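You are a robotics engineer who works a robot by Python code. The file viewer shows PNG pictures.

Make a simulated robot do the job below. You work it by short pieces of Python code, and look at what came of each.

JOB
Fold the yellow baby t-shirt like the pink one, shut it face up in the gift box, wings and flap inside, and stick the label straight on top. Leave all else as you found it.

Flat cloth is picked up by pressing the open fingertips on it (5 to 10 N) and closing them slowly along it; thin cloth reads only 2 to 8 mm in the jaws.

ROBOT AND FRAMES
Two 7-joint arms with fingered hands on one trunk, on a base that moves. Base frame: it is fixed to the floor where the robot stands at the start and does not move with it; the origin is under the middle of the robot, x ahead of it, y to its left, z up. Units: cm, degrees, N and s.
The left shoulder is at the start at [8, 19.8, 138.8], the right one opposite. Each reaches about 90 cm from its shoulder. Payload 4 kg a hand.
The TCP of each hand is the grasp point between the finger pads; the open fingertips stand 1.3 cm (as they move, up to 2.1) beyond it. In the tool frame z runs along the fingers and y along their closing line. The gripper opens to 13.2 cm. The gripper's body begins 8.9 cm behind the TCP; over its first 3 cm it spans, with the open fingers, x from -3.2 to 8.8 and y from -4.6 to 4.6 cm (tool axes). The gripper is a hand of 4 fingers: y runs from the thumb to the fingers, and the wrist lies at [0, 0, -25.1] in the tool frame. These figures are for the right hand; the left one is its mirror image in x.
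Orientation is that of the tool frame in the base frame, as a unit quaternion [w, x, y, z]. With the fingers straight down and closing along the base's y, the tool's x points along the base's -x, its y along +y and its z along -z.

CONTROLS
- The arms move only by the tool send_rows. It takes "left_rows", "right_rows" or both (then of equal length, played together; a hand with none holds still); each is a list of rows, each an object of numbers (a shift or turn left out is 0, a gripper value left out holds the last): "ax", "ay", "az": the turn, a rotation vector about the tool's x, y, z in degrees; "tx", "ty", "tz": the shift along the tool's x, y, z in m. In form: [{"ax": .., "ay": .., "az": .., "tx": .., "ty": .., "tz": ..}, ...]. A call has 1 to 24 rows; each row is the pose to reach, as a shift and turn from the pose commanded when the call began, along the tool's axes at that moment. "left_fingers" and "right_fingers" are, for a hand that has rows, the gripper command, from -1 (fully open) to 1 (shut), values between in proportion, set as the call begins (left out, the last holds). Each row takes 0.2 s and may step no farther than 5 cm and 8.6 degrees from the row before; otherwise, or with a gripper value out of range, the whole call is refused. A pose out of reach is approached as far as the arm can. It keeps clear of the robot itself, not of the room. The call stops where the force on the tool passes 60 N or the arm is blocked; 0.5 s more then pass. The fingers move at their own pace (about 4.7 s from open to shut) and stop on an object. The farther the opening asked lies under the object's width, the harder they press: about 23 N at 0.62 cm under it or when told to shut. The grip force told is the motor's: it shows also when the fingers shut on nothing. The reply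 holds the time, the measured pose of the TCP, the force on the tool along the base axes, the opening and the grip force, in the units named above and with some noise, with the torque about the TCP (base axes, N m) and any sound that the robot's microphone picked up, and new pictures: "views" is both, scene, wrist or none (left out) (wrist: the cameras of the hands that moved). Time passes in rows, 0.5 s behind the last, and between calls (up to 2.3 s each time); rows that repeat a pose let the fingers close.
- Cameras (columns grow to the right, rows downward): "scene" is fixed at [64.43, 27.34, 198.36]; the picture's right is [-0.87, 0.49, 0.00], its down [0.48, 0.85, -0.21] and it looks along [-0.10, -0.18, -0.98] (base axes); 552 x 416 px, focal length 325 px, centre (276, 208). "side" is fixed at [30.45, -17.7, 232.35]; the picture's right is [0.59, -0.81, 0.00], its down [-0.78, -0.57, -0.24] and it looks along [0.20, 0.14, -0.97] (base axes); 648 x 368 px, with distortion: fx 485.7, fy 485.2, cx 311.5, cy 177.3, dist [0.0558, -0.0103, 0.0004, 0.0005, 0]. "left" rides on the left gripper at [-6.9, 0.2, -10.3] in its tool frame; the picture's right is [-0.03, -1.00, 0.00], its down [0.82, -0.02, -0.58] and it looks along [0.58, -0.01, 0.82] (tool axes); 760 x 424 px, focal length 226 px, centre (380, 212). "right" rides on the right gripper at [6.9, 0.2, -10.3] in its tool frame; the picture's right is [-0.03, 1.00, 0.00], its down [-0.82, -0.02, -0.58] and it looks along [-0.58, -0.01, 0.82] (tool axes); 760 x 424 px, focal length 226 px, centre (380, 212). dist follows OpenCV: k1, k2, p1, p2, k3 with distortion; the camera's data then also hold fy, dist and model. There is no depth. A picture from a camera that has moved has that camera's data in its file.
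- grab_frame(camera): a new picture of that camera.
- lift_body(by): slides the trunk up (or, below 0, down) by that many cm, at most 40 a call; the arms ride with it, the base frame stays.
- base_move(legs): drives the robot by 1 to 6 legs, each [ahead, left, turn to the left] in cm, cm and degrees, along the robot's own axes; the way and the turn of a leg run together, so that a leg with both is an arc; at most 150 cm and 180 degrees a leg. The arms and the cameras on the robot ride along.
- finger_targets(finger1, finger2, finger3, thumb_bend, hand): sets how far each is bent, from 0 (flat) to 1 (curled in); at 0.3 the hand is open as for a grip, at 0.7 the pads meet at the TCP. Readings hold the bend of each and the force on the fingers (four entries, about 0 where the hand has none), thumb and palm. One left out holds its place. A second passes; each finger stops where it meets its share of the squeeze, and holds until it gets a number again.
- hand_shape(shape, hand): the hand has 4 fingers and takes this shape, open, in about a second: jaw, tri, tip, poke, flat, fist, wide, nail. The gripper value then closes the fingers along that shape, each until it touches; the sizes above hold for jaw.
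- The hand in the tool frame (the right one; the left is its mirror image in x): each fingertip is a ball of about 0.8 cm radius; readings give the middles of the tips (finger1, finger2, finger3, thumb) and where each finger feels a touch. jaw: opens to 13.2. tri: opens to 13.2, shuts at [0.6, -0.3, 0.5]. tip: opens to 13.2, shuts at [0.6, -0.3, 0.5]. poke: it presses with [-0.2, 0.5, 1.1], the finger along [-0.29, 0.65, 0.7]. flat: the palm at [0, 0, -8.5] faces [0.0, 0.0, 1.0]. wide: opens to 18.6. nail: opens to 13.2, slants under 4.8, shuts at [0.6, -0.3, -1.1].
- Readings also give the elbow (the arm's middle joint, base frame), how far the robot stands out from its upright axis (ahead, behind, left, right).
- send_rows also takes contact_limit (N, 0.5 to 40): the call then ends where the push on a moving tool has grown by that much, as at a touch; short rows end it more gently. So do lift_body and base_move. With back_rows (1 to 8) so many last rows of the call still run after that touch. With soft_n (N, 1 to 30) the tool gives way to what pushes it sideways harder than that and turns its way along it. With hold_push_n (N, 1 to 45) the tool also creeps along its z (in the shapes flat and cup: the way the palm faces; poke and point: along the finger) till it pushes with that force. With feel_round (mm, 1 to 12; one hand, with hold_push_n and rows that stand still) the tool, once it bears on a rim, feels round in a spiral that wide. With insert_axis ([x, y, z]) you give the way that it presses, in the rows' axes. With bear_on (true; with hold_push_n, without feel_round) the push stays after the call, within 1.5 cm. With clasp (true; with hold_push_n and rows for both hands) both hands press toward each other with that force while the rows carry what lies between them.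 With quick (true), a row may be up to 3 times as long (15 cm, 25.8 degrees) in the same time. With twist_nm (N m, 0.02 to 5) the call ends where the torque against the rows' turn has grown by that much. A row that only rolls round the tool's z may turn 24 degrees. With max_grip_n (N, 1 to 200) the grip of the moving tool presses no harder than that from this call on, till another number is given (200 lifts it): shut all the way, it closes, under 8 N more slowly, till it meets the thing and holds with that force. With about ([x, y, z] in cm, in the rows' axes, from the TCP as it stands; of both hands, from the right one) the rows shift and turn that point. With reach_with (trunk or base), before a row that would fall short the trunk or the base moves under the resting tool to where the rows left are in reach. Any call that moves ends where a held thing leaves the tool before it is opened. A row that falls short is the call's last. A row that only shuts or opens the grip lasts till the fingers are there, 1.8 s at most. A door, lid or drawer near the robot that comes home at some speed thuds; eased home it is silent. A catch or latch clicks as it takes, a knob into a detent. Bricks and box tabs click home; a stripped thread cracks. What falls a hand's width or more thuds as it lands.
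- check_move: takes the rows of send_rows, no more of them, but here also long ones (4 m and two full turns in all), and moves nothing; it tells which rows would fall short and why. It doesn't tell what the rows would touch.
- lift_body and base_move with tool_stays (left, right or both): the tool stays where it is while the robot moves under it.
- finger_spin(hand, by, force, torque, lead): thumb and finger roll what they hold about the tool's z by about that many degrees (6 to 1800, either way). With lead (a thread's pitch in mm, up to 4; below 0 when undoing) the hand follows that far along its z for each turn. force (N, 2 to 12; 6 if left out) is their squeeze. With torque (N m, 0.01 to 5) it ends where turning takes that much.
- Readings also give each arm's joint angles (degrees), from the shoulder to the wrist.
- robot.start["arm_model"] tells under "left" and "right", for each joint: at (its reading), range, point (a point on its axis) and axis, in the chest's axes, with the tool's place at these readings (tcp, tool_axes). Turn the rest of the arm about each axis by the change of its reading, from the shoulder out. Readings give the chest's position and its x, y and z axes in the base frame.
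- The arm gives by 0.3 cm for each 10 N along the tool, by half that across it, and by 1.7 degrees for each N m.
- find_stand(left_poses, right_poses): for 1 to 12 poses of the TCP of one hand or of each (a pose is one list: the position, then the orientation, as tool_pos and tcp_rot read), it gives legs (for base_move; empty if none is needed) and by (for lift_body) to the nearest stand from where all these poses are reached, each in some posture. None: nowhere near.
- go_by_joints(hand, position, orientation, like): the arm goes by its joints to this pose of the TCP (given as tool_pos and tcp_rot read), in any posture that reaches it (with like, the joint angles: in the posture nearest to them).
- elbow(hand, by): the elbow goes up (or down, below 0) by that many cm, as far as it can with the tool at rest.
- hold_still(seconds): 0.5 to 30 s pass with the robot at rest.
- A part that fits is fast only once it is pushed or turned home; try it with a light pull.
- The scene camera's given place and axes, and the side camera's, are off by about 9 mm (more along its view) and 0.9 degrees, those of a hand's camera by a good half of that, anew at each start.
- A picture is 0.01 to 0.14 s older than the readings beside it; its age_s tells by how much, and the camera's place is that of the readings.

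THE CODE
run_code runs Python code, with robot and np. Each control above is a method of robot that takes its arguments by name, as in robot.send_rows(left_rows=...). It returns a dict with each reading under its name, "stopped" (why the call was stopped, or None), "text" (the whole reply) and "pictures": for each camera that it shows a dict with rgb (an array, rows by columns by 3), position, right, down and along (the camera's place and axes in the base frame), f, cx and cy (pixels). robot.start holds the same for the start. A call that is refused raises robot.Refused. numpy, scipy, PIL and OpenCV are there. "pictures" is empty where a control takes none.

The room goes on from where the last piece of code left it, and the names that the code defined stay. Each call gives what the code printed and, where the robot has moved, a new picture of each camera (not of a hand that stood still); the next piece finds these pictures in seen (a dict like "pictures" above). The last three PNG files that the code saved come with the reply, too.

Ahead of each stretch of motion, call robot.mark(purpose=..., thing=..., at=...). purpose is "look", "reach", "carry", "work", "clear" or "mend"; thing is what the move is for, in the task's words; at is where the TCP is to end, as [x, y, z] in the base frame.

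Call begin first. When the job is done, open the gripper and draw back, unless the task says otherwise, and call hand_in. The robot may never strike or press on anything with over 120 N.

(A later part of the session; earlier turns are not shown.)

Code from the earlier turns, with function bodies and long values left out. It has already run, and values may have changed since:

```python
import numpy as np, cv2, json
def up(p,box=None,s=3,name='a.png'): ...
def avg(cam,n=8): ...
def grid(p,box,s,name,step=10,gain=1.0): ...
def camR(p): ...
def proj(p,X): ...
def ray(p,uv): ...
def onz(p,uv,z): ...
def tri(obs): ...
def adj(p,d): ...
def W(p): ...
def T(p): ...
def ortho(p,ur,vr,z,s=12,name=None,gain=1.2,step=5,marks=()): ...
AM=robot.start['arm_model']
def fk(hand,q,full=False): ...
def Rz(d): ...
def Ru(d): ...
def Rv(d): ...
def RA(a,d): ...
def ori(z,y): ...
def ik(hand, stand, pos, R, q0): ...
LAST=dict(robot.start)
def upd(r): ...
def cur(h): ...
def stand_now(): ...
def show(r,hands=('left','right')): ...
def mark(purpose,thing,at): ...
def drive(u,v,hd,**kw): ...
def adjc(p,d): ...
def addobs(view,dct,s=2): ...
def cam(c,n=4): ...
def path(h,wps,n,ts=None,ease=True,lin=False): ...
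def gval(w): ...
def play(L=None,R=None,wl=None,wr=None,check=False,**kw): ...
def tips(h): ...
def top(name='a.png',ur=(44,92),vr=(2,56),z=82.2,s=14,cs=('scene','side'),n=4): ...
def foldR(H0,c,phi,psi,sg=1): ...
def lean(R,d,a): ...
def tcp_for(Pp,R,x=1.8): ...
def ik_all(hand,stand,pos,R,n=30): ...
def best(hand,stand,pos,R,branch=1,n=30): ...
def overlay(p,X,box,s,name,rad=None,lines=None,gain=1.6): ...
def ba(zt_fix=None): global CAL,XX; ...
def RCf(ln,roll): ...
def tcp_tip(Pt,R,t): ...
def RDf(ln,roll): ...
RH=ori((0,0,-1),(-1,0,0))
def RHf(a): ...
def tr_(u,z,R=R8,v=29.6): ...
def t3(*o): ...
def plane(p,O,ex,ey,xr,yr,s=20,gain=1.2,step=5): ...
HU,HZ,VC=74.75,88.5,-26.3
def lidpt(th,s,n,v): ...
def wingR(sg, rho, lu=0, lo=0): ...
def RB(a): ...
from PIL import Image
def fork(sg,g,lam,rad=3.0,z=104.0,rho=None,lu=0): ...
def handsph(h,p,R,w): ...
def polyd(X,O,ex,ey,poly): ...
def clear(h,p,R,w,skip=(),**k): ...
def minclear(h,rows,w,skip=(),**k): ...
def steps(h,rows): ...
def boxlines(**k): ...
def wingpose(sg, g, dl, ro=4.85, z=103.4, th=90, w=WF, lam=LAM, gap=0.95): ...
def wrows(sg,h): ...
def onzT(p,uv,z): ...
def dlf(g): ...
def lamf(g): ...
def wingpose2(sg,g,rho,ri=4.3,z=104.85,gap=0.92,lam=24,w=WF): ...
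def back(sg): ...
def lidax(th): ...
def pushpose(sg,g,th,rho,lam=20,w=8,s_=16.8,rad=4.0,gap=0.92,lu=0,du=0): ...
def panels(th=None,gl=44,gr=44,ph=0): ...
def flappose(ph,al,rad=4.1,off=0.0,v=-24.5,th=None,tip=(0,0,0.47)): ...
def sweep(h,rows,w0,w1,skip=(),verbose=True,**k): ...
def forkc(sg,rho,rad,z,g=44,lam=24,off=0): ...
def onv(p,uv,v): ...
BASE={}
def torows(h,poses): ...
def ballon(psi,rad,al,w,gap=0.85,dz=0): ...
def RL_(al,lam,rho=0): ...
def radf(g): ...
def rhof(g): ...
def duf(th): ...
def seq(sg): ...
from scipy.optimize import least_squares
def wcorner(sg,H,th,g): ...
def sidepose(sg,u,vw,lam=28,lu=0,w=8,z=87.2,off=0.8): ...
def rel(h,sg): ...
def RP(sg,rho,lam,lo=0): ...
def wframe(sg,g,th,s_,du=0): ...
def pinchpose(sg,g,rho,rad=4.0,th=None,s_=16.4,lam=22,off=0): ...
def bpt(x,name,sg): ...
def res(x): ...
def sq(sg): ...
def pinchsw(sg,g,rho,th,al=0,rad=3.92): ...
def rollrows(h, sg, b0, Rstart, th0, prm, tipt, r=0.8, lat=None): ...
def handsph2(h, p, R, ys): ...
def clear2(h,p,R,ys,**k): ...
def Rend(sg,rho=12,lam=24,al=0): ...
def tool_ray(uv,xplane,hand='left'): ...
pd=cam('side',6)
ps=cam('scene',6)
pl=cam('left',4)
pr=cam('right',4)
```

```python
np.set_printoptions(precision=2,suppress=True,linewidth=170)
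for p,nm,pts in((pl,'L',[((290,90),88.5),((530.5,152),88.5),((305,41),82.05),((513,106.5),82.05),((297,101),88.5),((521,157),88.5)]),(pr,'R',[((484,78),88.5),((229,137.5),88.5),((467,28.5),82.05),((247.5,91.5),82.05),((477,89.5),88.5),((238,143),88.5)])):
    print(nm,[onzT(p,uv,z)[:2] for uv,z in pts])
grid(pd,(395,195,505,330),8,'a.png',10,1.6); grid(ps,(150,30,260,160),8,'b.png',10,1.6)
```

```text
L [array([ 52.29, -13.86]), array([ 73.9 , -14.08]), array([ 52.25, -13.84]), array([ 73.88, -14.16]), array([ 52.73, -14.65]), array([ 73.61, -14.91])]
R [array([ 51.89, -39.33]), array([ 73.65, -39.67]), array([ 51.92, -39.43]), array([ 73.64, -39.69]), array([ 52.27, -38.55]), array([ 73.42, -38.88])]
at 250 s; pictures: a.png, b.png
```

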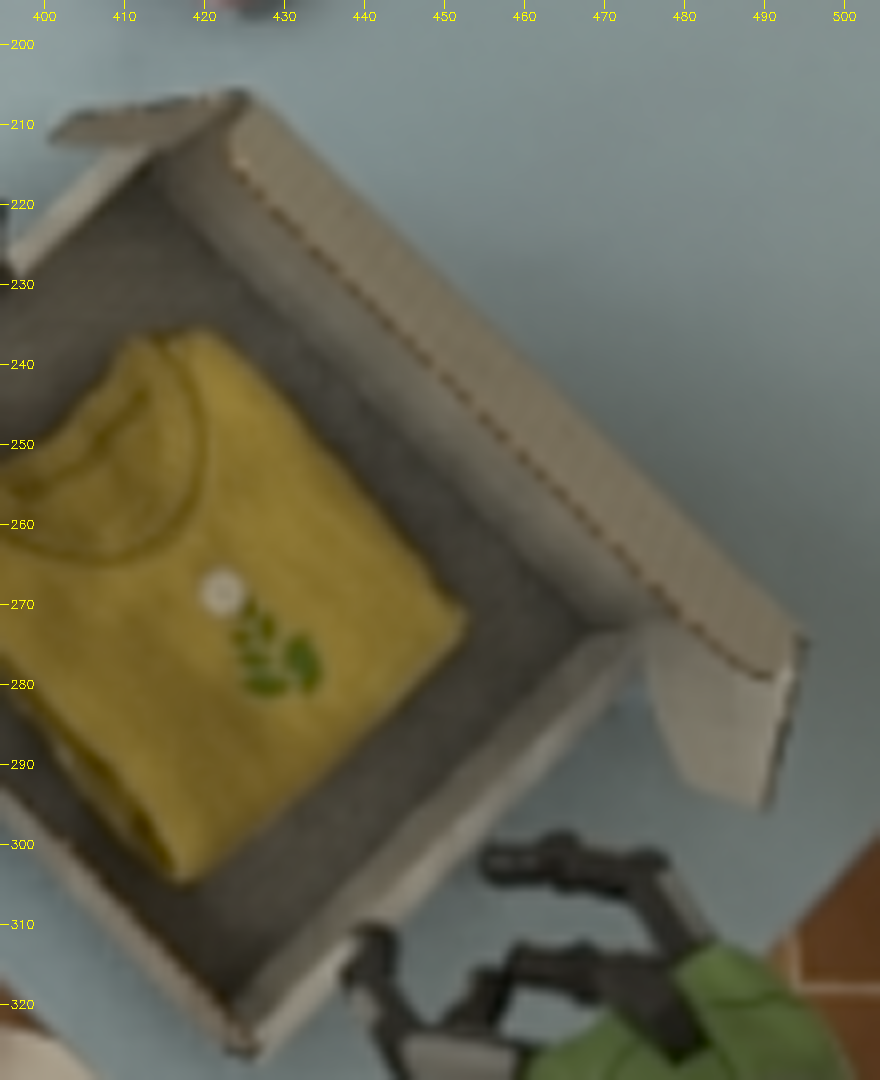

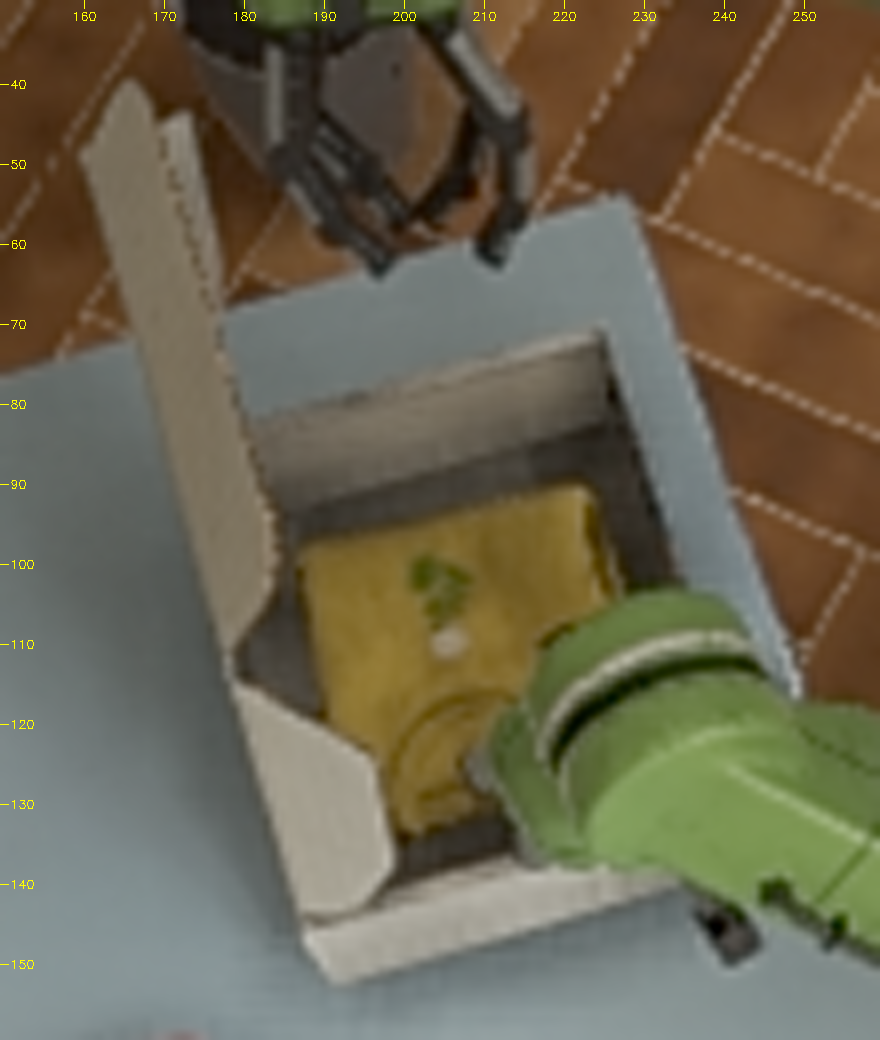

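```python
BX=dict(H=73.62,vc=-26.88,yaw=-0.72)
def B(q): return np.array([BX['H'],BX['vc'],HZ])+np.array(q,float)@Rz(BX['yaw']).T   # box frame -> T
def Binv(X): return (np.array(X,float)-np.array([BX['H'],BX['vc'],HZ]))@Rz(BX['yaw'])
def lp(th,s_,n_,v): s,n=lidax(th); return s_*s+n_*n+np.array([0,v,0.])
def wp(sg,th,g,s_,r,off=0): G=np.radians(g); return lp(th,s_,r*np.sin(G)-off*np.cos(G),sg*(11.72+r*np.cos(G)+off*np.sin(G)))
def fp(th,ph,r,v,off=0): F=np.radians(ph); return lp(th,21+r*np.cos(F)+off*np.sin(F),r*np.sin(F)-off*np.cos(F),v)
def res(x):
    th,gl,gr,ph,sw=x[:5]; o=[]
    for p,d,obs in((pd,x[5:7],[(lp(th,21,0,11.72),(424.5,206)),(lp(th,21,0,-11.72),(494.8,274)),(wp(1,th,gl,sw,5.25),(404,209)),(wp(-1,th,gr,sw,5.25),(490,295.5)),((-21.5,-12.78,0),(425,326.5))]),
                   (ps,x[7:9],[(lp(th,21,0,11.72),(178.5,113)),(lp(th,21,0,-11.72),(159.5,49)),(wp(1,th,gl,sw,5.25),(195.5,124)),(wp(-1,th,gr,sw,5.25),(173,43.5)),((-21.5,-12.78,0),(224.7,70.5)),((0.15,12.78,0),(187.5,146)),((0.15,12.78,-6.45),(191.5,152.5))])):
        for q,uv in obs: o+=list(proj(p,W(B(q)))[0]-0.5+d-uv)
    for p,d,uv in((pd,x[5:7],(450,242)),(ps,x[7:9],(177.5,75))):
        a,b=proj(p,W(B([fp(th,ph,5.8,8),fp(th,ph,5.8,-8)])))-0.5+d; t=(b-a)/np.linalg.norm(b-a); o.append(t[0]*(uv[1]-a[1])-t[1]*(uv[0]-a[0]))
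    return np.array(o)
f=least_squares(res,[80,52,52,26,18.3,0,0,0,0]); print(f.x,f.fun.round(1))
for h in('left','right'):
    m=AM[h]; print(h,m['range'])
print([k for k in LAST])
```

```text
[81.82 53.53 53.25 28.8  18.52 -0.99 -0.47  0.68  0.51] [ 0.3 -0.5 -0.   0.6 -0.8 -0.2 -0.4 -0.2  0.9  0.3 -0.2  0.5  0.4 -0.6  0.1 -0.3 -0.8  0.1  0.5 -0.3 -0.2  0.3  0.3  0.3 -0.1  0.1]
left [[-107.0, 107.0], [-66.0, 124.0], [-26.0, 95.0], [2.0, 147.0], [-164.0, 164.0], [-164.0, 164.0], [-172.0, 172.0]]
right [[-107.0, 107.0], [-66.0, 124.0], [-26.0, 95.0], [2.0, 147.0], [-164.0, 164.0], [-164.0, 164.0], [-172.0, 172.0]]
['stopped', 'text', 'time_s', 'left_tool_pos', 'left_tcp_rot', 'left_contact_force', 'left_wrist_torque', 'left_gripper_width', 'left_gripper_force', 'left_shape', 'left_bend', 'left_finger forces', 'left_fingertips', 'left_joint angles', 'left_elbow', 'right_tool_pos', 'right_tcp_rot', 'right_contact_force', 'right_wrist_torque', 'right_gripper_width', 'right_gripper_force', 'right_shape', 'right_bend', 'right_finger forces', 'right_fingertips', 'right_joint angles', 'right_elbow', 'trunk travel left (down, up)', 'robot x, y, heading', 'stands out', 'chest position', 'chest axes', 'pictures', 'arm_model', 'right hand out of reach, approached as far as the arm can', "left joints allow a turn about the tool's z of", "right joints allow a turn about the tool's z of", 'stopped in row 12 (left hand)', 'left_mean force', 'right_mean force', 'stopped in row 11 (right hand)', 'right_touch', 'left_touch', 'stopped in row 13 (left hand)']
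at 250 s; pictures: none, as the robot has not moved
```

```python
from scipy.optimize import brentq
FY=[0.875,1.475,2.725,4.8,7.4]; FD=np.array([(2.7,-1.38),(3.0,-1.5),(3.95,-1.68),(5.65,-2.0),(7.45,-2.2)]); FM=np.array([(3.9,-4.26),(4.45,-4.35),(4.95,-4.55),(5.7,-5.0),(6.5,-5.3)])
def hs3(h,w):
    y=w/2+0.8; d=[np.interp(y,FY,FD[:,k]) for k in(0,1)]; m=[np.interp(y,FY,FM[:,k]) for k in(0,1)]; sgx=1 if h=='left' else -1; S=[];lab=[]
    for inner in(1,0):
        for sy in(1,-1):
            x=1.8*sgx*(1 if inner else -1); P=[np.array([x,sy*a,b]) for a,b in((y,0.47),d,m,(3.7,-9))]; nm=('i' if inner else 'o')+('F' if sy>0 else 'R')
            S.append([*P[0],0.8]); lab.append(nm+'tip')
            for t in(0.33,0.66,1): S.append([*(P[0]+(P[1]-P[0])*t),0.8+0.2*t*t]); lab.append(nm+'d')
            for t in(0.33,0.66,1): S.append([*(P[1]+(P[2]-P[1])*t),1.0+0.1*t]); lab.append(nm+'m')
            for t in(0.25,0.5,0.75,1): S.append([*(P[2]+(P[3]-P[2])*t),1.1]); lab.append(nm+'p')
    for z in(-10.4,-13,-16,-19,-22):
        for x in(-2,0,2):
            for yy in(-3.1,0,3.1): S.append([x,yy,z,1.5]); lab.append('palm')
    S.append([-6.9*sgx,0,-10.5,2.0]); lab.append('cam'); S.append([-4.5*sgx,0,-11,1.3]); lab.append('cam')
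    return np.array(S),lab
def bpan(th,gl,gr,ph):
    s,n=lidax(th); ev=np.array([0,1.,0]); O=np.zeros(3); P={}; eu=np.array([1.,0,0]); ez=np.array([0,0,1.])
    P['lid']=(O,s,ev,[(0,-11.72),(21,-11.72),(21,11.72),(0,11.72)],0.13)
    for k,sg,g in(('wl',1,gl),('wr',-1,gr)):
        g=np.radians(g); P[k]=(ev*sg*11.72,s,sg*ev*np.cos(g)+n*np.sin(g),[(0.4,0),(2,1.9),(4.5,3.6),(9,5.25),(18.4,5.25),(20.25,0)],0.12)
    f=np.radians(ph); P['flap']=(21*s,s*np.cos(f)+n*np.sin(f),ev,[(0,-11.3),(5.8,-11.3),(5.8,11.3),(0,11.3)],0.12)
    for k,v in(('sl',12.38),('sr',-12.38)): P[k]=(np.array([0,v,0.]),eu,ez,[(-21.1,-6.4),(-0.25,-6.4),(-0.25,-0.42),(-21.1,-0.42)],0.42)
    for k,u in(('fw',-21.27),('bw',0)): P[k]=(np.array([u,0,0.]),ev,ez,[(-12.6,-6.4),(12.6,-6.4),(12.6,-0.15),(-12.6,-0.15)],0.15)
    P['table']=(np.array([0,0,-6.45]),eu,ev,[(-25.6,-24),(30,-24),(30,90),(-25.6,90)],0)
    return P
def clr(h,p,R,w,th,gl,gr,ph,ign=(),top=3):
    # p,R in the table frame
    S,lab=hs3(h,w); X=Binv(p+S[:,:3]@R.T); o=[]
    for nm,(O,ex,ey,poly,t) in bpan(th,gl,gr,ph).items():
        d=polyd(X,O,ex,ey,poly)-S[:,3]-t
        for i,l in enumerate(lab):
            if (nm[0] if nm in('wl','wr') else nm,l) in ign: d[i]=99
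        i=d.argmin(); o.append((round(float(d[i]),2),nm,lab[i]))
    return sorted(o)[:top]
def blines(th,gl,gr,ph):
    L=[]
    for nm,(O,ex,ey,poly,t) in bpan(th,gl,gr,ph).items():
        if nm!='table': q=[B(O+ex*a+ey*b) for a,b in poly]; L.append(q+[q[0]])
    return L
def RG(sg,rho,lam,al): return lean(lean(Rz(sg*rho)@RH,(0,sg),lam),(-1,0),al)
def Gsolve(sg,th,w,rho,al,r=4.0,g=94):
    s,n=lidax(th); G=np.radians(g); dn=r*np.sin(G)-0.92*np.cos(G)+0.93
    return brentq(lambda lam:(w+1.6)*RG(sg,rho,lam,al)[:,1]@n-dn,-20,75)
def Gpose(sg,th,g,w,rho,lam,al,s_=17.0,r=4.0,off=0.92):
    R=Rz(BX['yaw'])@RG(sg,rho,lam,al); return tcp_tip(B(wp(sg,th,g,s_,r,off)),R,(1.8*sg,w/2+0.8,0.47)),R
IG=(('w','iFtip'),('lid','iRtip'))
st=stand_now(); print(np.round(st,1))
for w,rho in((6,-50),(7,-56)):
  for th in(82,70,55,40,30,23):
    al=0
    try: lam=Gsolve(1,th,w,rho,al)
    except Exception as e: print(th,'none'); continue
    p,R=Gpose(1,th,94,w,rho,lam,al); q=Binv(p+R@np.array([1.8,-w/2-0.8,0.47])); s,n=lidax(th)
    pr_,Rr_=Gpose(-1,th,94,w,rho,lam,al)
    print(w,rho,th,'lam %.1f'%lam,'lidball s %.1f v %.1f'%(q@s,q[1]),clr('left',p,R,w,th,94,94,29,IG))
    print('     ',best('left',st,p,R)[:2],best('right',st,pr_,Rr_)[:2])
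```

```text
[ 23.4  -5.7 -10.3 137.2]
6 -50 82 lam 10.4 lidball s 17.4 v 6.6 [(0.31, 'lid', 'iRd'), (0.38, 'wl', 'iFd'), (1.05, 'flap', 'iRm')]
      (16, array([-23,  -7,  78,  47, 129, 148, -74])) (8, array([  10,   -3,   87,   28,  126,  154, -130]))
6 -50 70 lam 11.4 lidball s 16.4 v 6.7 [(0.38, 'wl', 'iFd'), (0.46, 'lid', 'iRd'), (1.79, 'flap', 'iFp')]
      (17, array([-25, -15,  78,  56, 130, 147, -71])) (4, array([  12,  -12,   87,   39,  122,  160, -136]))
6 -50 55 lam 17.1 lidball s 15.6 v 6.8 [(0.44, 'wl', 'iFd'), (0.62, 'lid', 'iRd'), (2.56, 'flap', 'iFp')]
      (23, array([-25, -23,  70,  73, 140, 141, -64])) (5, array([  17,  -20,   87,   44,  128,  159, -139]))
6 -50 40 lam 24.4 lidball s 14.8 v 7.1 [(0.51, 'wl', 'iFd'), (0.73, 'lid', 'iRd'), (3.22, 'flap', 'iFm')]
      (19, array([-23,  -6,  20, 112, 144, 145, -65])) (8, array([  22,  -25,   87,   40,  140,  151, -138]))
6 -50 30 lam 30.3 lidball s 14.2 v 7.3 [(0.37, 'lid', 'oRtip'), (0.56, 'wl', 'iFd'), (3.46, 'sl', 'oFtip')]
      (5, array([-20,   5, -13, 130, 159, 132, -58])) (13, array([  26,  -23,   82,   37,  145,  149, -140]))
6 -50 23 lam 35.0 lidball s 13.8 v 7.6 [(-0.14, 'lid', 'oRtip'), (0.6, 'wl', 'iFd'), (1.52, 'sl', 'oFtip')]
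      (-6, array([-17,   1, -13, 129, 170, 120, -55])) (15, array([  28,  -20,   78,   33,  149,  148, -141]))
7 -56 82 lam 12.9 lidball s 17.9 v 5.4 [(0.27, 'lid', 'iRd'), (0.41, 'wl', 'iFd'), (0.8, 'flap', 'iRd')]
      (17, array([-23,  -7,  78,  47, 134, 145, -77])) (8, array([  10,   -2,   87,   27,  128,  155, -136]))
7 -56 70 lam 11.0 lidball s 16.6 v 5.4 [(0.37, 'wl', 'iFd'), (0.42, 'lid', 'iRd'), (1.47, 'flap', 'iFp')]
      (17, array([-26, -13,  78,  54, 130, 147, -76])) (4, array([  10,  -14,   91,   35,  126,  155, -137]))
7 -56 55 lam 14.8 lidball s 15.7 v 5.5 [(0.41, 'wl', 'iFd'), (0.6, 'lid', 'iRd'), (2.09, 'flap', 'iFp')]
      (21, array([-27, -22,  74,  67, 138, 140, -69])) (5, array([  14,  -22,   87,   47,  126,  159, -143]))
7 -56 40 lam 20.3 lidball s 14.9 v 5.7 [(0.46, 'wl', 'iFd'), (0.73, 'lid', 'iRd'), (2.65, 'flap', 'iFp')]
      (22, array([-26, -14,  41,  97, 142, 142, -68])) (9, array([  19,  -26,   82,   50,  134,  155, -143]))
7 -56 30 lam 24.7 lidball s 14.3 v 5.9 [(0.51, 'wl', 'iFd'), (0.76, 'lid', 'oRtip'), (3.09, 'flap', 'iFm')]
      (16, array([-25,   7,  -9, 127, 148, 139, -66])) (13, array([  22,  -27,   82,   45,  143,  148, -141]))
7 -56 23 lam 28.2 lidball s 13.9 v 6.1 [(0.29, 'lid', 'oRtip'), (0.54, 'wl', 'iFd'), (1.73, 'sl', 'oFtip')]
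      (6, array([-23,   5, -13, 128, 158, 128, -61])) (17, array([  24,  -25,   78,   44,  146,  146, -142]))
at 250 s; pictures: none, as the robot has not moved
```

```python
import itertools,time
def Gfam(sg,th,w=7,r=4.0,s_=17.0,g=94):
    rho=np.interp(th,[23,82],[-55,-54]); al=np.interp(th,[23,50,82],[8,0,0]); lam=Gsolve(sg,th,w,rho,al,r,g)
    return Gpose(sg,th,g,w,rho,lam,al,s_,r)
def Rbr(be,lam,sg=-1):
    b=np.radians(be); l=np.radians(lam); y=np.array([-np.cos(b),0,np.sin(b)]); z=-(np.cos(l)*np.array([np.sin(b),0,np.cos(b)])+np.sin(l)*np.array([0,sg,0.]))
    return np.stack([np.cross(y,z),y,z],1)
def brace(th,lam=25,v=-2.0,w=13.2,dz=-1.3,gap=0.98,off=0.93):
    s,n=lidax(th); Pr=np.array([gap,v,dz]); be=brentq(lambda b:(Pr+(w+1.6)*Rbr(b,lam)[:,1])@n+off,-10,70); R=Rz(BX['yaw'])@Rbr(be,lam)
    return tcp_tip(B(Pr),R,(1.8,-w/2-0.8,0.47)),R
def Rfl(al,lam=0,rho=-90): return Rz(BX['yaw'])@RG(1,rho,lam,al)
def flp(th,ph,r,al=25,lam=0,v=2.0,off=0.92):
    R=Rfl(al,lam); return tcp_tip(B(fp(th,ph,r,v,off)),R,(-1.8,0,0.47)),R
for lam in(10,25,40):
    p,R=brace(23,lam); print(lam,p,clr('right',p,R,13.2,23,90,90,29,(('lid','oFtip'),('bw','oRtip'))))
def poses(lb):
    P=[(h,)+Gfam(sg,th) for h,sg in(('left',1),('right',-1)) for th in(82,55,23)]
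    return P+[('right',)+brace(23,lb),('right',)+brace(0,lb),('left',)+flp(23,29,6.5),('left',)+flp(14,104,4.2)]
t0=time.time(); out=[]; PS=poses(30)
for u,v,hd,z in itertools.product((6,11,16,23.4),(-5.7,),(-10.3,-20,-30),(122,130,137)):
    m=[]
    for h,p,R in PS:
        b=best(h,(u,v,hd,z),p,R,n=14); m.append(-99 if b is None else b[0])
    out.append((min(m),u,v,hd,z,m))
for o in sorted(out,key=lambda x:-x[0])[:14]: print(o)
print(time.time()-t0,LAST['trunk travel left (down, up)'])
```

```text
10 [ 68.56 -27.13  91.55] [(0.34, 'bw', 'iRtip'), (0.57, 'lid', 'iRtip'), (4.35, 'table', 'oRtip')]
25 [ 68.76 -27.39  91.9 ] [(0.42, 'bw', 'oRd'), (0.57, 'lid', 'oRd'), (4.35, 'table', 'oRtip')]
40 [ 68.92 -27.74  92.19] [(0.36, 'bw', 'oRd'), (0.56, 'lid', 'oRd'), (3.17, 'wr', 'cam')]
(5, 23.4, -5.7, -20, 137, [5, 18, 13, 14, 9, 16, 14, 15, 20, 39])
(2, 23.4, -5.7, -10.3, 137, [9, 19, 14, 9, 5, 16, 2, 14, 25, 35])
(0, 16, -5.7, -10.3, 130, [4, 9, 21, 12, 0, 15, 4, 14, 19, 36])
(-99, 6, -5.7, -10.3, 122, [8, 13, 19, 9, 1, 13, -99, 15, 10, 28])
(-99, 6, -5.7, -10.3, 130, [20, 23, 18, 21, 13, 16, -99, -99, 28, 44])
(-99, 6, -5.7, -10.3, 137, [30, 24, 6, 31, 24, 11, -99, -99, 37, 41])
(-99, 6, -5.7, -20, 122, [4, 9, 20, -99, 9, 14, -99, -99, 8, 27])
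(-99, 6, -5.7, -20, 130, [16, 19, 20, -99, 18, 16, -99, -99, 22, 39])
(-99, 6, -5.7, -20, 137, [26, 23, 9, -99, 24, 6, -99, -99, 37, 44])
(-99, 6, -5.7, -30, 122, [-2, 0, 19, -99, 20, 16, -99, -99, 0, 21])
(-99, 6, -5.7, -30, 130, [10, 11, 20, -99, 21, 10, -99, -99, 19, 37])
(-99, 6, -5.7, -30, 137, [22, 24, 10, -99, 11, 0, -99, -99, 33, 45])
(-99, 11, -5.7, -10.3, 122, [-99, 9, 21, 6, -99, 9, -99, 15, 7, 26])
(-99, 11, -5.7, -10.3, 130, [12, 19, 21, 11, 13, 14, -99, 15, 20, 38])
0.8528509140014648 [-78.2, 5.8]
at 250 s; pictures: none, as the robot has not moved
```

```python
def chk(L=None,R=None):
    n=max(len(L or []),len(R or [])); a={}
    for h,ps in(('left',L),('right',R)):
        if ps: ps=list(ps)+[ps[-1]]*(n-len(ps)); a[h+'_rows']=torows(h,ps)
    r=robot.check_move(**a); return r['text']
def sh(P,d): return (P[0]+np.array(d,float),P[1])
GL=[Gfam(1,t) for t in(82,70,55,40,30,23)]; GR=[Gfam(-1,t) for t in(82,70,55,40,30,23)]
pre=lambda sg:[(cur('left' if sg>0 else 'right')[0]+[3,sg*9,5],RG(sg,-15,22,0)),sh(Gfam(sg,82),(3,sg*7,0))]
print('G',chk(pre(1)+GL,pre(-1)+GR))
for lb in(15,25,35):
    print('brace',lb,chk(None,pre(-1)+GR+[sh(GR[-1],(2,-1,4)),sh(brace(23,lb),(0.5,0,3)),brace(23,lb),brace(12,lb),brace(0,lb)]))
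for al in(25,18):
  print('flap',al,chk(pre(1)+GL+[sh(GL[-1],(-3,1,7)),sh(flp(23,29,6.5,al),(-1,0,4)),flp(23,29,6.5,al),flp(23,70,6.5,al),flp(23,104,4.2,al),flp(13,104,4.2,al)]))
```

```text
G every row is in reach
left fingertips at the last pose, as now bent (base frame): [[57.8, -25.9, 92.4], [53.4, -24.9, 91.6], [55.4, -29.4, 93.5], [58.4, -27.1, 93.0]]
right fingertips at the last pose, as now bent (base frame): [[53.5, -48.5, 92.4], [49.0, -47.9, 91.7], [52.3, -44.7, 93.6], [54.4, -47.6, 93.0]]
brace 15 every row is in reach
right fingertips at the last pose, as now bent (base frame): [[60.5, -40.1, 88.4], [58.5, -36.2, 89.8], [63.3, -37.1, 88.9], [61.8, -40.4, 88.2]]
brace 25 every row is in reach
right fingertips at the last pose, as now bent (base frame): [[60.5, -40.1, 88.4], [58.5, -36.4, 90.3], [63.4, -37.3, 89.5], [61.8, -40.4, 88.2]]
brace 35 every row is in reach
right fingertips at the last pose, as now bent (base frame): [[60.5, -40.1, 88.4], [58.5, -36.8, 90.9], [63.4, -37.6, 90.0], [61.8, -40.4, 88.2]]
flap 25 left hand would fall short: row 10, 11, 12, 13, 14 (row 10: the arm would meet the other arm; short by 1.0 cm and 3.0 degrees; the last pose is in reach with the trunk moved by 5.0 cm; with reach_with the robot looks for a place from which the rows are in reach)
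left fingertips at the last pose, as now bent (base frame): [[47.3, -32.9, 89.0], [44.7, -29.5, 87.4], [43.8, -34.7, 87.1], [47.0, -34.3, 89.0]]
flap 18 left hand would fall short: row 11, 12, 13, 14 (row 11: the arm would meet the other arm; short by 0.5 cm and 0.0 degrees; another posture of the arm reaches the last pose; with reach_with the robot looks for a place from which the rows are in reach)
left fingertips at the last pose, as now bent (base frame): [[47.3, -32.9, 89.0], [44.5, -29.5, 87.8], [43.6, -34.7, 87.5], [47.0, -34.3, 89.0]]
at 250 s; pictures: scene, side
```

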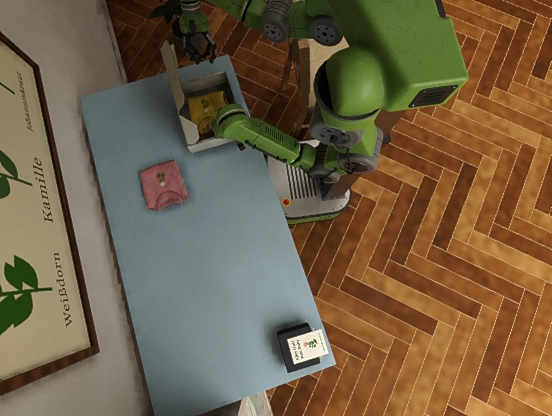

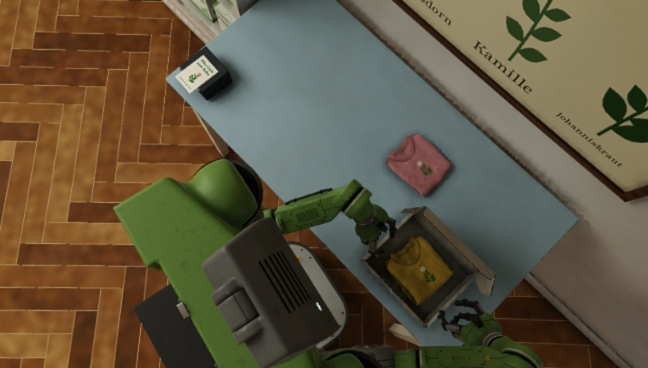

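```python
for lb,al,lam,v in((25,25,0,2),(25,25,12,3),(35,25,12,3),(25,25,25,3)):
    Rr=pre(-1)+GR+[sh(GR[-1],(2,-1,4)),sh(brace(23,lb),(0.5,0,3)),brace(23,lb)]+[brace(23,lb)]*5+[brace(13,lb)]
    Ll=pre(1)+GL+[GL[-1]]*3+[sh(GL[-1],(-3,1,7)),sh(flp(23,29,6.5,al,lam,v),(-1,0,4)),flp(23,29,6.5,al,lam,v),flp(23,70,6.5,al,lam,v),flp(23,104,4.2,al,lam,v),flp(13,104,4.2,al,lam,v)]
    print(lb,al,lam,v,chk(Ll,Rr).split('\n')[0:2])
```

```text
25 25 0 2 ['left hand would fall short: row 13, 14, 15, 16, 17 (row 13: the arm would meet the other arm; short by 4.6 cm and 14.0 degrees; the last pose is in reach with the trunk moved by 5.0 cm; with reach_with the robot looks for a place from which the rows are in reach)', 'left fingertips at the last pose, as now bent (base frame): [[47.3, -32.9, 89.0], [44.7, -29.5, 87.4], [43.8, -34.7, 87.1], [47.0, -34.3, 89.0]]']
25 25 12 3 ['every row is in reach', 'left fingertips at the last pose, as now bent (base frame): [[47.6, -31.9, 88.9], [45.1, -28.7, 86.7], [43.8, -33.8, 87.5], [47.1, -33.3, 89.2]]']
35 25 12 3 ['every row is in reach', 'left fingertips at the last pose, as now bent (base frame): [[47.6, -31.9, 88.9], [45.1, -28.7, 86.7], [43.8, -33.8, 87.5], [47.1, -33.3, 89.2]]']
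25 25 25 3 ['every row is in reach', 'left fingertips at the last pose, as now bent (base frame): [[47.6, -32.0, 88.7], [45.4, -29.0, 86.1], [43.7, -33.7, 87.9], [47.1, -33.3, 89.3]]']
at 250 s; pictures: scene, side
```

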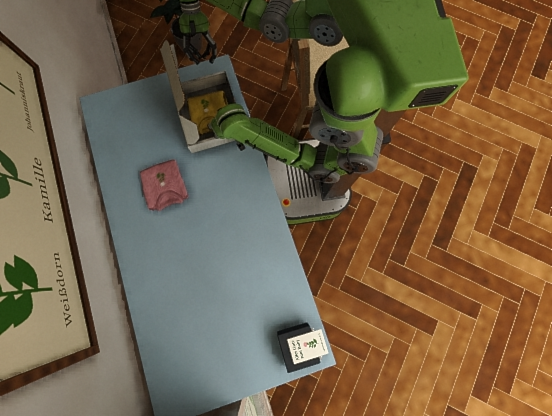

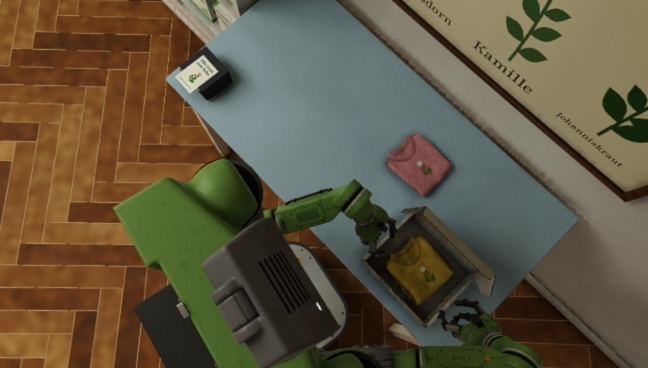

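```python
def wedge(sg,g,th=81.8):
    k=np.clip((g-53)/41,0,1); r=4.5-0.55*k; s_=17.2-0.2*k
    lam=Gsolve(sg,81.8,7,-54,0,3.95,94)
    return Gpose(sg,th,g,7,-54,lam,0,s_,r)
for g in(44,53,65,80,94):
    p,R=wedge(1,g); print(g,p,clr('left',p,R,7,81.8,max(g,53.4),max(g,53.4),29,(('w','iFtip'),),4))
AP={}
for h,sg in(('left',1),('right',-1)):
    e=wedge(sg,44); p0=cur(h)[0]
    wps=[(np.array([63.0,e[0][1]+sg*8.5,101.5]),RG(sg,-14,21,0)),(e[0]+[0.6,sg*5.6,0.0],RG(sg,-46,15,0)),e]
    rows=path(h,wps,20,ts=[0.4,0.76,1]); AP[h]=rows; print(h,steps(h,rows))
    print([ (i,)+clr(h,p,R,min(7,1.5+0.56*(i+1)),81.8,53.4,53.4,29,top=1)[0] for i,(p,R) in enumerate(rows)])
    print([ (i,)+clr(h,p,R,7,81.8,53.4,53.4,29,top=1)[0][:1] for i,(p,R) in enumerate(rows)])
print(chk(AP['left'],AP['right']).split('\n')[0])
```

```text
44 [ 72.88 -13.72 105.47] [(0.82, 'wl', 'iFd'), (1.54, 'lid', 'iRtip'), (2.23, 'flap', 'palm'), (15.39, 'bw', 'iRtip')]
53 [ 72.3  -14.15 105.39] [(0.13, 'wl', 'iFd'), (0.96, 'lid', 'iRtip'), (1.61, 'flap', 'palm'), (15.31, 'bw', 'iRtip')]
65 [ 71.8  -14.92 105.26] [(0.13, 'wl', 'iFd'), (0.46, 'lid', 'iRtip'), (0.85, 'flap', 'palm'), (15.2, 'bw', 'iRtip')]
80 [ 71.43 -15.95 105.14] [(-0.11, 'flap', 'iFp'), (0.09, 'lid', 'iRtip'), (0.16, 'wl', 'iFd'), (15.1, 'bw', 'iRtip')]
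94 [ 71.34 -16.94 105.06] [(-0.76, 'flap', 'iFp'), (-0.0, 'lid', 'iRtip'), (0.18, 'wl', 'iFd'), (14.76, 'wr', 'iRm')]
left (np.float64(2.32), np.float64(6.2))
[(0, 2.82, 'wl', 'iRm'), (1, 2.84, 'wl', 'iRm'), (2, 3.01, 'wl', 'iRm'), (3, 3.29, 'wl', 'iRm'), (4, 3.56, 'wl', 'iRm'), (5, 3.64, 'wl', 'iRd'), (6, 3.63, 'wl', 'iRd'), (7, 3.51, 'wl', 'iRtip'), (8, 3.08, 'wl', 'iRtip'), (9, 3.15, 'wl', 'iRtip'), (10, 3.73, 'wl', 'iRtip'), (11, 4.1, 'wl', 'iRtip'), (12, 4.13, 'lid', 'iRtip'), (13, 3.9, 'lid', 'iRtip'), (14, 3.58, 'lid', 'iRtip'), (15, 3.18, 'lid', 'iRtip'), (16, 2.81, 'lid', 'iRtip'), (17, 2.17, 'wl', 'iFtip'), (18, 1.38, 'wl', 'iFtip'), (19, 0.72, 'wl', 'iFtip')]
[(0, 2.07), (1, 2.17), (2, 2.31), (3, 2.56), (4, 2.88), (5, 3.18), (6, 3.38), (7, 3.23), (8, 3.01), (9, 3.15), (10, 3.73), (11, 4.1), (12, 4.13), (13, 3.9), (14, 3.58), (15, 3.18), (16, 2.81), (17, 2.17), (18, 1.38), (19, 0.72)]
right (np.float64(2.25), np.float64(6.27))
[(0, 2.45, 'wr', 'iRm'), (1, 2.45, 'wr', 'iRm'), (2, 2.63, 'wr', 'iRm'), (3, 2.98, 'wr', 'iRm'), (4, 3.27, 'wr', 'iRm'), (5, 3.43, 'wr', 'iRd'), (6, 3.57, 'wr', 'iRd'), (7, 3.47, 'wr', 'iRtip'), (8, 3.23, 'wr', 'iRtip'), (9, 3.42, 'wr', 'iRtip'), (10, 3.95, 'wr', 'iRtip'), (11, 4.22, 'wr', 'iRtip'), (12, 4.17, 'lid', 'iRtip'), (13, 3.9, 'lid', 'iRtip'), (14, 3.57, 'lid', 'iRtip'), (15, 3.16, 'lid', 'iRtip'), (16, 2.8, 'lid', 'iRtip'), (17, 2.2, 'wr', 'iFtip'), (18, 1.39, 'wr', 'iFtip'), (19, 0.72, 'wr', 'iFtip')]
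[(0, 1.69), (1, 1.77), (2, 1.91), (3, 2.21), (4, 2.62), (5, 3.04), (6, 3.25), (7, 3.23), (8, 3.18), (9, 3.42), (10, 3.95), (11, 4.22), (12, 4.17), (13, 3.9), (14, 3.57), (15, 3.16), (16, 2.8), (17, 2.2), (18, 1.39), (19, 0.72)]
every row is in reach
at 250 s; pictures: scene, side
```

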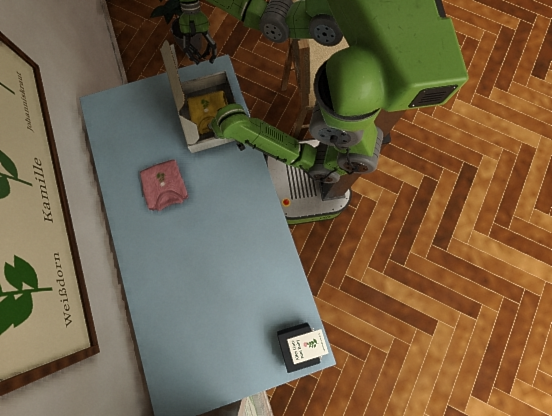

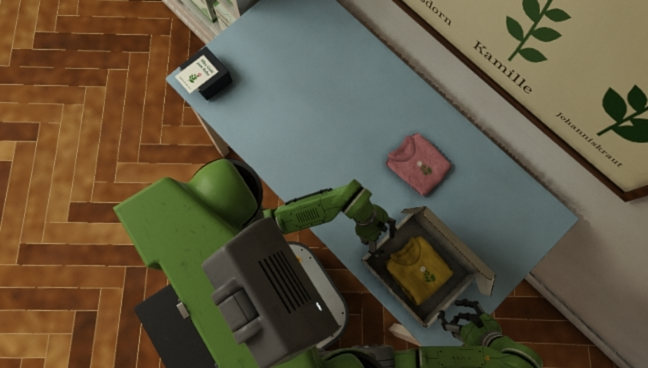

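```python
from scipy.optimize import minimize
WG=7.0
def Gori(th,r,g=94):
    s,n=lidax(th); G=np.radians(g); dn=r*np.sin(G)-0.92*np.cos(G)+0.93
    nom=np.array([-55,np.interp(th,[23,55,82],[25,20,23]),np.interp(th,[23,55,82],[9,0,-3])])
    f=minimize(lambda x:((x-nom)**2*[1,1,2]).sum(),nom,constraints={'type':'eq','fun':lambda x:(WG+1.6)*RG(1,*x)[:,1]@n-dn},method='SLSQP'); return f.x
def Gsw(sg,th,g=94):
    r=np.interp(th,[23,50,82],[4.1,3.95,3.95]); s_=np.interp(th,[23,55,82],[16.55,16.7,17.0]); x=Gori(th,r,g)
    return Gpose(sg,th,g,WG,*x,s_,r)
def wedge(sg,g,th=81.8):
    k=np.clip((g-53)/41,0,1); return Gpose(sg,th,g,WG,*Gori(81.8,3.95),17.2-0.2*k,4.5-0.55*k)
for th in(81.8,75,68,60,50,40,30,23):
    p,R=Gsw(1,th); q=Binv(p+R@np.array([1.8,-WG/2-0.8,0.47])); s,n=lidax(th)
    print(th,Gori(th,4.0).round(1),'lidball s %.1f v %.1f'%(q@s,q[1]),clr('left',p,R,WG,th,94,94,29,IG))
for g in(44,53,65,80,94):
    p,R=wedge(1,g); print(g,p,clr('left',p,R,7,81.8,max(g,53.4),max(g,53.4),29,(('w','iFtip'),),3))
for h,sg in(('left',1),('right',-1)):
    e=wedge(sg,44)
    wps=[(np.array([63.0,e[0][1]+sg*8.5,101.8]),RG(sg,-14,25,0)),(e[0]+[0.6,sg*5.6,0.0],RG(sg,-48,23,-2)),e]
    rows=path(h,wps,20,ts=[0.4,0.76,1]); AP[h]=rows; print(h,steps(h,rows))
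    print([clr(h,p,R,7,81.8,53.4,53.4,29,top=1)[0][0] for i,(p,R) in enumerate(rows)])
print(chk(AP['left'][1::2]+[wedge(1,94)]+[Gsw(1,t) for t in(75,68,60,50,40,30,23)],AP['right'][1::2]+[wedge(-1,94)]+[Gsw(-1,t) for t in(75,68,60,50,40,30,23)]).split('\n')[0])
```

```text
81.8 [-58.1  22.4  -2.6] lidball s 18.9 v 5.6 [(0.29, 'lid', 'iRd'), (0.52, 'wl', 'iFd'), (0.64, 'flap', 'iRd')]
75 [-59.2  21.   -1.8] lidball s 18.2 v 5.4 [(0.37, 'lid', 'iRd'), (0.51, 'wl', 'iFd'), (1.06, 'flap', 'iRd')]
68 [-59.5  19.5  -1.2] lidball s 17.4 v 5.3 [(0.45, 'lid', 'iRd'), (0.48, 'wl', 'iFd'), (1.66, 'flap', 'iRd')]
60 [-58.9  18.1  -0.7] lidball s 16.5 v 5.3 [(0.46, 'wl', 'iFd'), (0.54, 'lid', 'iRd'), (2.39, 'flap', 'iFp')]
50 [-57.9  18.2   1.1] lidball s 15.6 v 5.4 [(0.45, 'wl', 'iFd'), (0.63, 'lid', 'iRd'), (2.43, 'flap', 'iFp')]
40 [-57.1  19.7   3.8] lidball s 14.9 v 5.6 [(0.46, 'wl', 'iFd'), (0.7, 'lid', 'iRd'), (2.6, 'flap', 'iFp')]
30 [-56.1  21.8   6.6] lidball s 14.3 v 5.8 [(0.49, 'wl', 'iFd'), (0.75, 'lid', 'iRd'), (2.9, 'flap', 'iFp')]
23 [-55.5  23.7   8.7] lidball s 13.9 v 5.9 [(0.51, 'wl', 'iFd'), (0.77, 'lid', 'iRd'), (1.84, 'sl', 'iFtip')]
44 [ 72.74 -13.61 106.48] [(1.11, 'wl', 'iFd'), (1.54, 'lid', 'iRtip'), (2.06, 'flap', 'iRd')]
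53 [ 72.16 -14.04 106.39] [(0.42, 'wl', 'iFd'), (0.96, 'lid', 'iRtip'), (1.53, 'flap', 'iRd')]
65 [ 71.66 -14.81 106.27] [(0.45, 'wl', 'iFd'), (0.46, 'lid', 'iRtip'), (1.05, 'flap', 'iRd')]
80 [ 71.29 -15.85 106.14] [(0.09, 'lid', 'iRtip'), (0.51, 'wl', 'iFd'), (0.7, 'flap', 'iRd')]
94 [ 71.2  -16.83 106.06] [(-0.0, 'lid', 'iRtip'), (0.52, 'wl', 'iFd'), (0.64, 'flap', 'iRd')]
left (np.float64(2.34), np.float64(6.33))
[2.08, 2.19, 2.35, 2.65, 3.02, 3.39, 3.47, 3.35, 3.17, 3.3, 3.86, 4.22, 4.25, 4.0, 3.65, 3.2, 2.79, 2.18, 1.38, 0.72]
right (np.float64(2.28), np.float64(6.4))
[1.7, 1.8, 1.95, 2.3, 2.77, 3.19, 3.34, 3.36, 3.34, 3.57, 4.08, 4.34, 4.3, 4.0, 3.64, 3.18, 2.78, 2.21, 1.39, 0.72]
every row is in reach
at 250 s; pictures: scene, side
```

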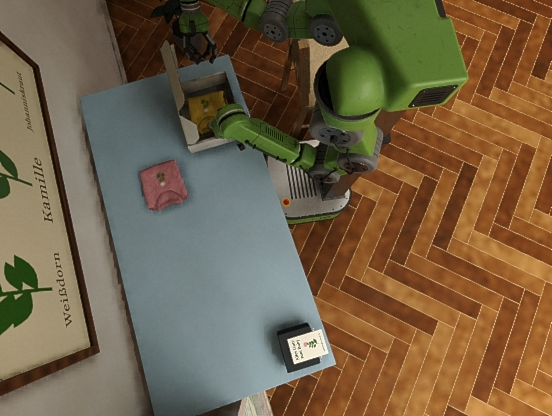

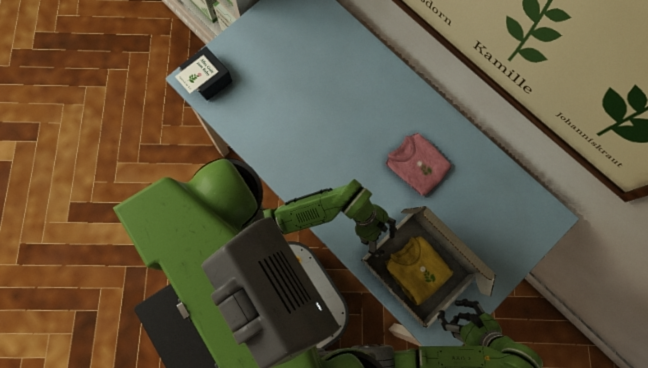

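```python
BASE.clear()
mark('reach','wings and lid of the gift box',AP['left'][-1][0])
r=play(AP['left'],AP['right'],wl=WG,wr=WG,max_grip_n=200)
for h in('left','right'): print(h,np.array(LAST[h+'_fingertips']).tolist(),cur(h)[0]-AP[h][-1][0]); print(Binv(tips(h)))
pl=cam('left',3); pr=cam('right',3); pd=cam('side',4); ps=cam('scene',4)
Ls=blines(81.8,53.4,53.4,29)
Image.fromarray(np.vstack([overlay(pl,tips('left'),(130,0,630,330),2,None,0.8,Ls),overlay(pr,tips('right'),(130,0,630,330),2,None,0.8,Ls)])).save('a.png')
overlay(pd,np.vstack([tips('left'),tips('right')]),(380,170,540,340),5,'b.png',0.8,Ls);
```

```text
t 253.9 stopped None
left pos [ 72.79 -13.61 106.46] z [-0.05 -0.38 -0.92] y [-0.53  0.8  -0.3 ] F [-0.14 -0.33  2.5 ] w 6.97 gf 0.0 ff [0.0, 0.0, 0.0, 0.0, 0.1, 0.1] q [-12  -7  71  58 141 152 -88]
right pos [ 72.51 -40.15 106.47] z [-0.03  0.38 -0.92] y [-0.55 -0.78 -0.3 ] F [ 1.58 -1.44  0.4 ] w 6.95 gf 0.1 ff [0.0, 0.0, 0.0, 0.0, 0.0, 0.0] q [  17   14   79   13  134  157 -144]
left [[-1.84, 4.39, 0.48], [1.83, 4.29, 0.54], [1.8, -4.3, 0.48], [-1.81, -4.3, 0.5]] [ 0.05  0.01 -0.02]
[[-1.82 17.43 15.75]
 [-4.87 15.56 16.61]
 [-0.23  8.82 19.24]
 [ 2.81 10.55 18.35]]
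right [[1.86, 4.32, 0.62], [-1.86, 4.15, 0.62], [-1.77, -4.3, 0.64], [1.76, -4.19, 0.6]] [ 0.1  -0.03 -0.01]
[[ -1.74 -17.35  15.66]
 [ -4.77 -15.41  16.58]
 [ -0.14  -8.8   19.09]
 [  2.77 -10.62  18.26]]
at 254 s; pictures: scene, right, left, side, a.png, b.png
```

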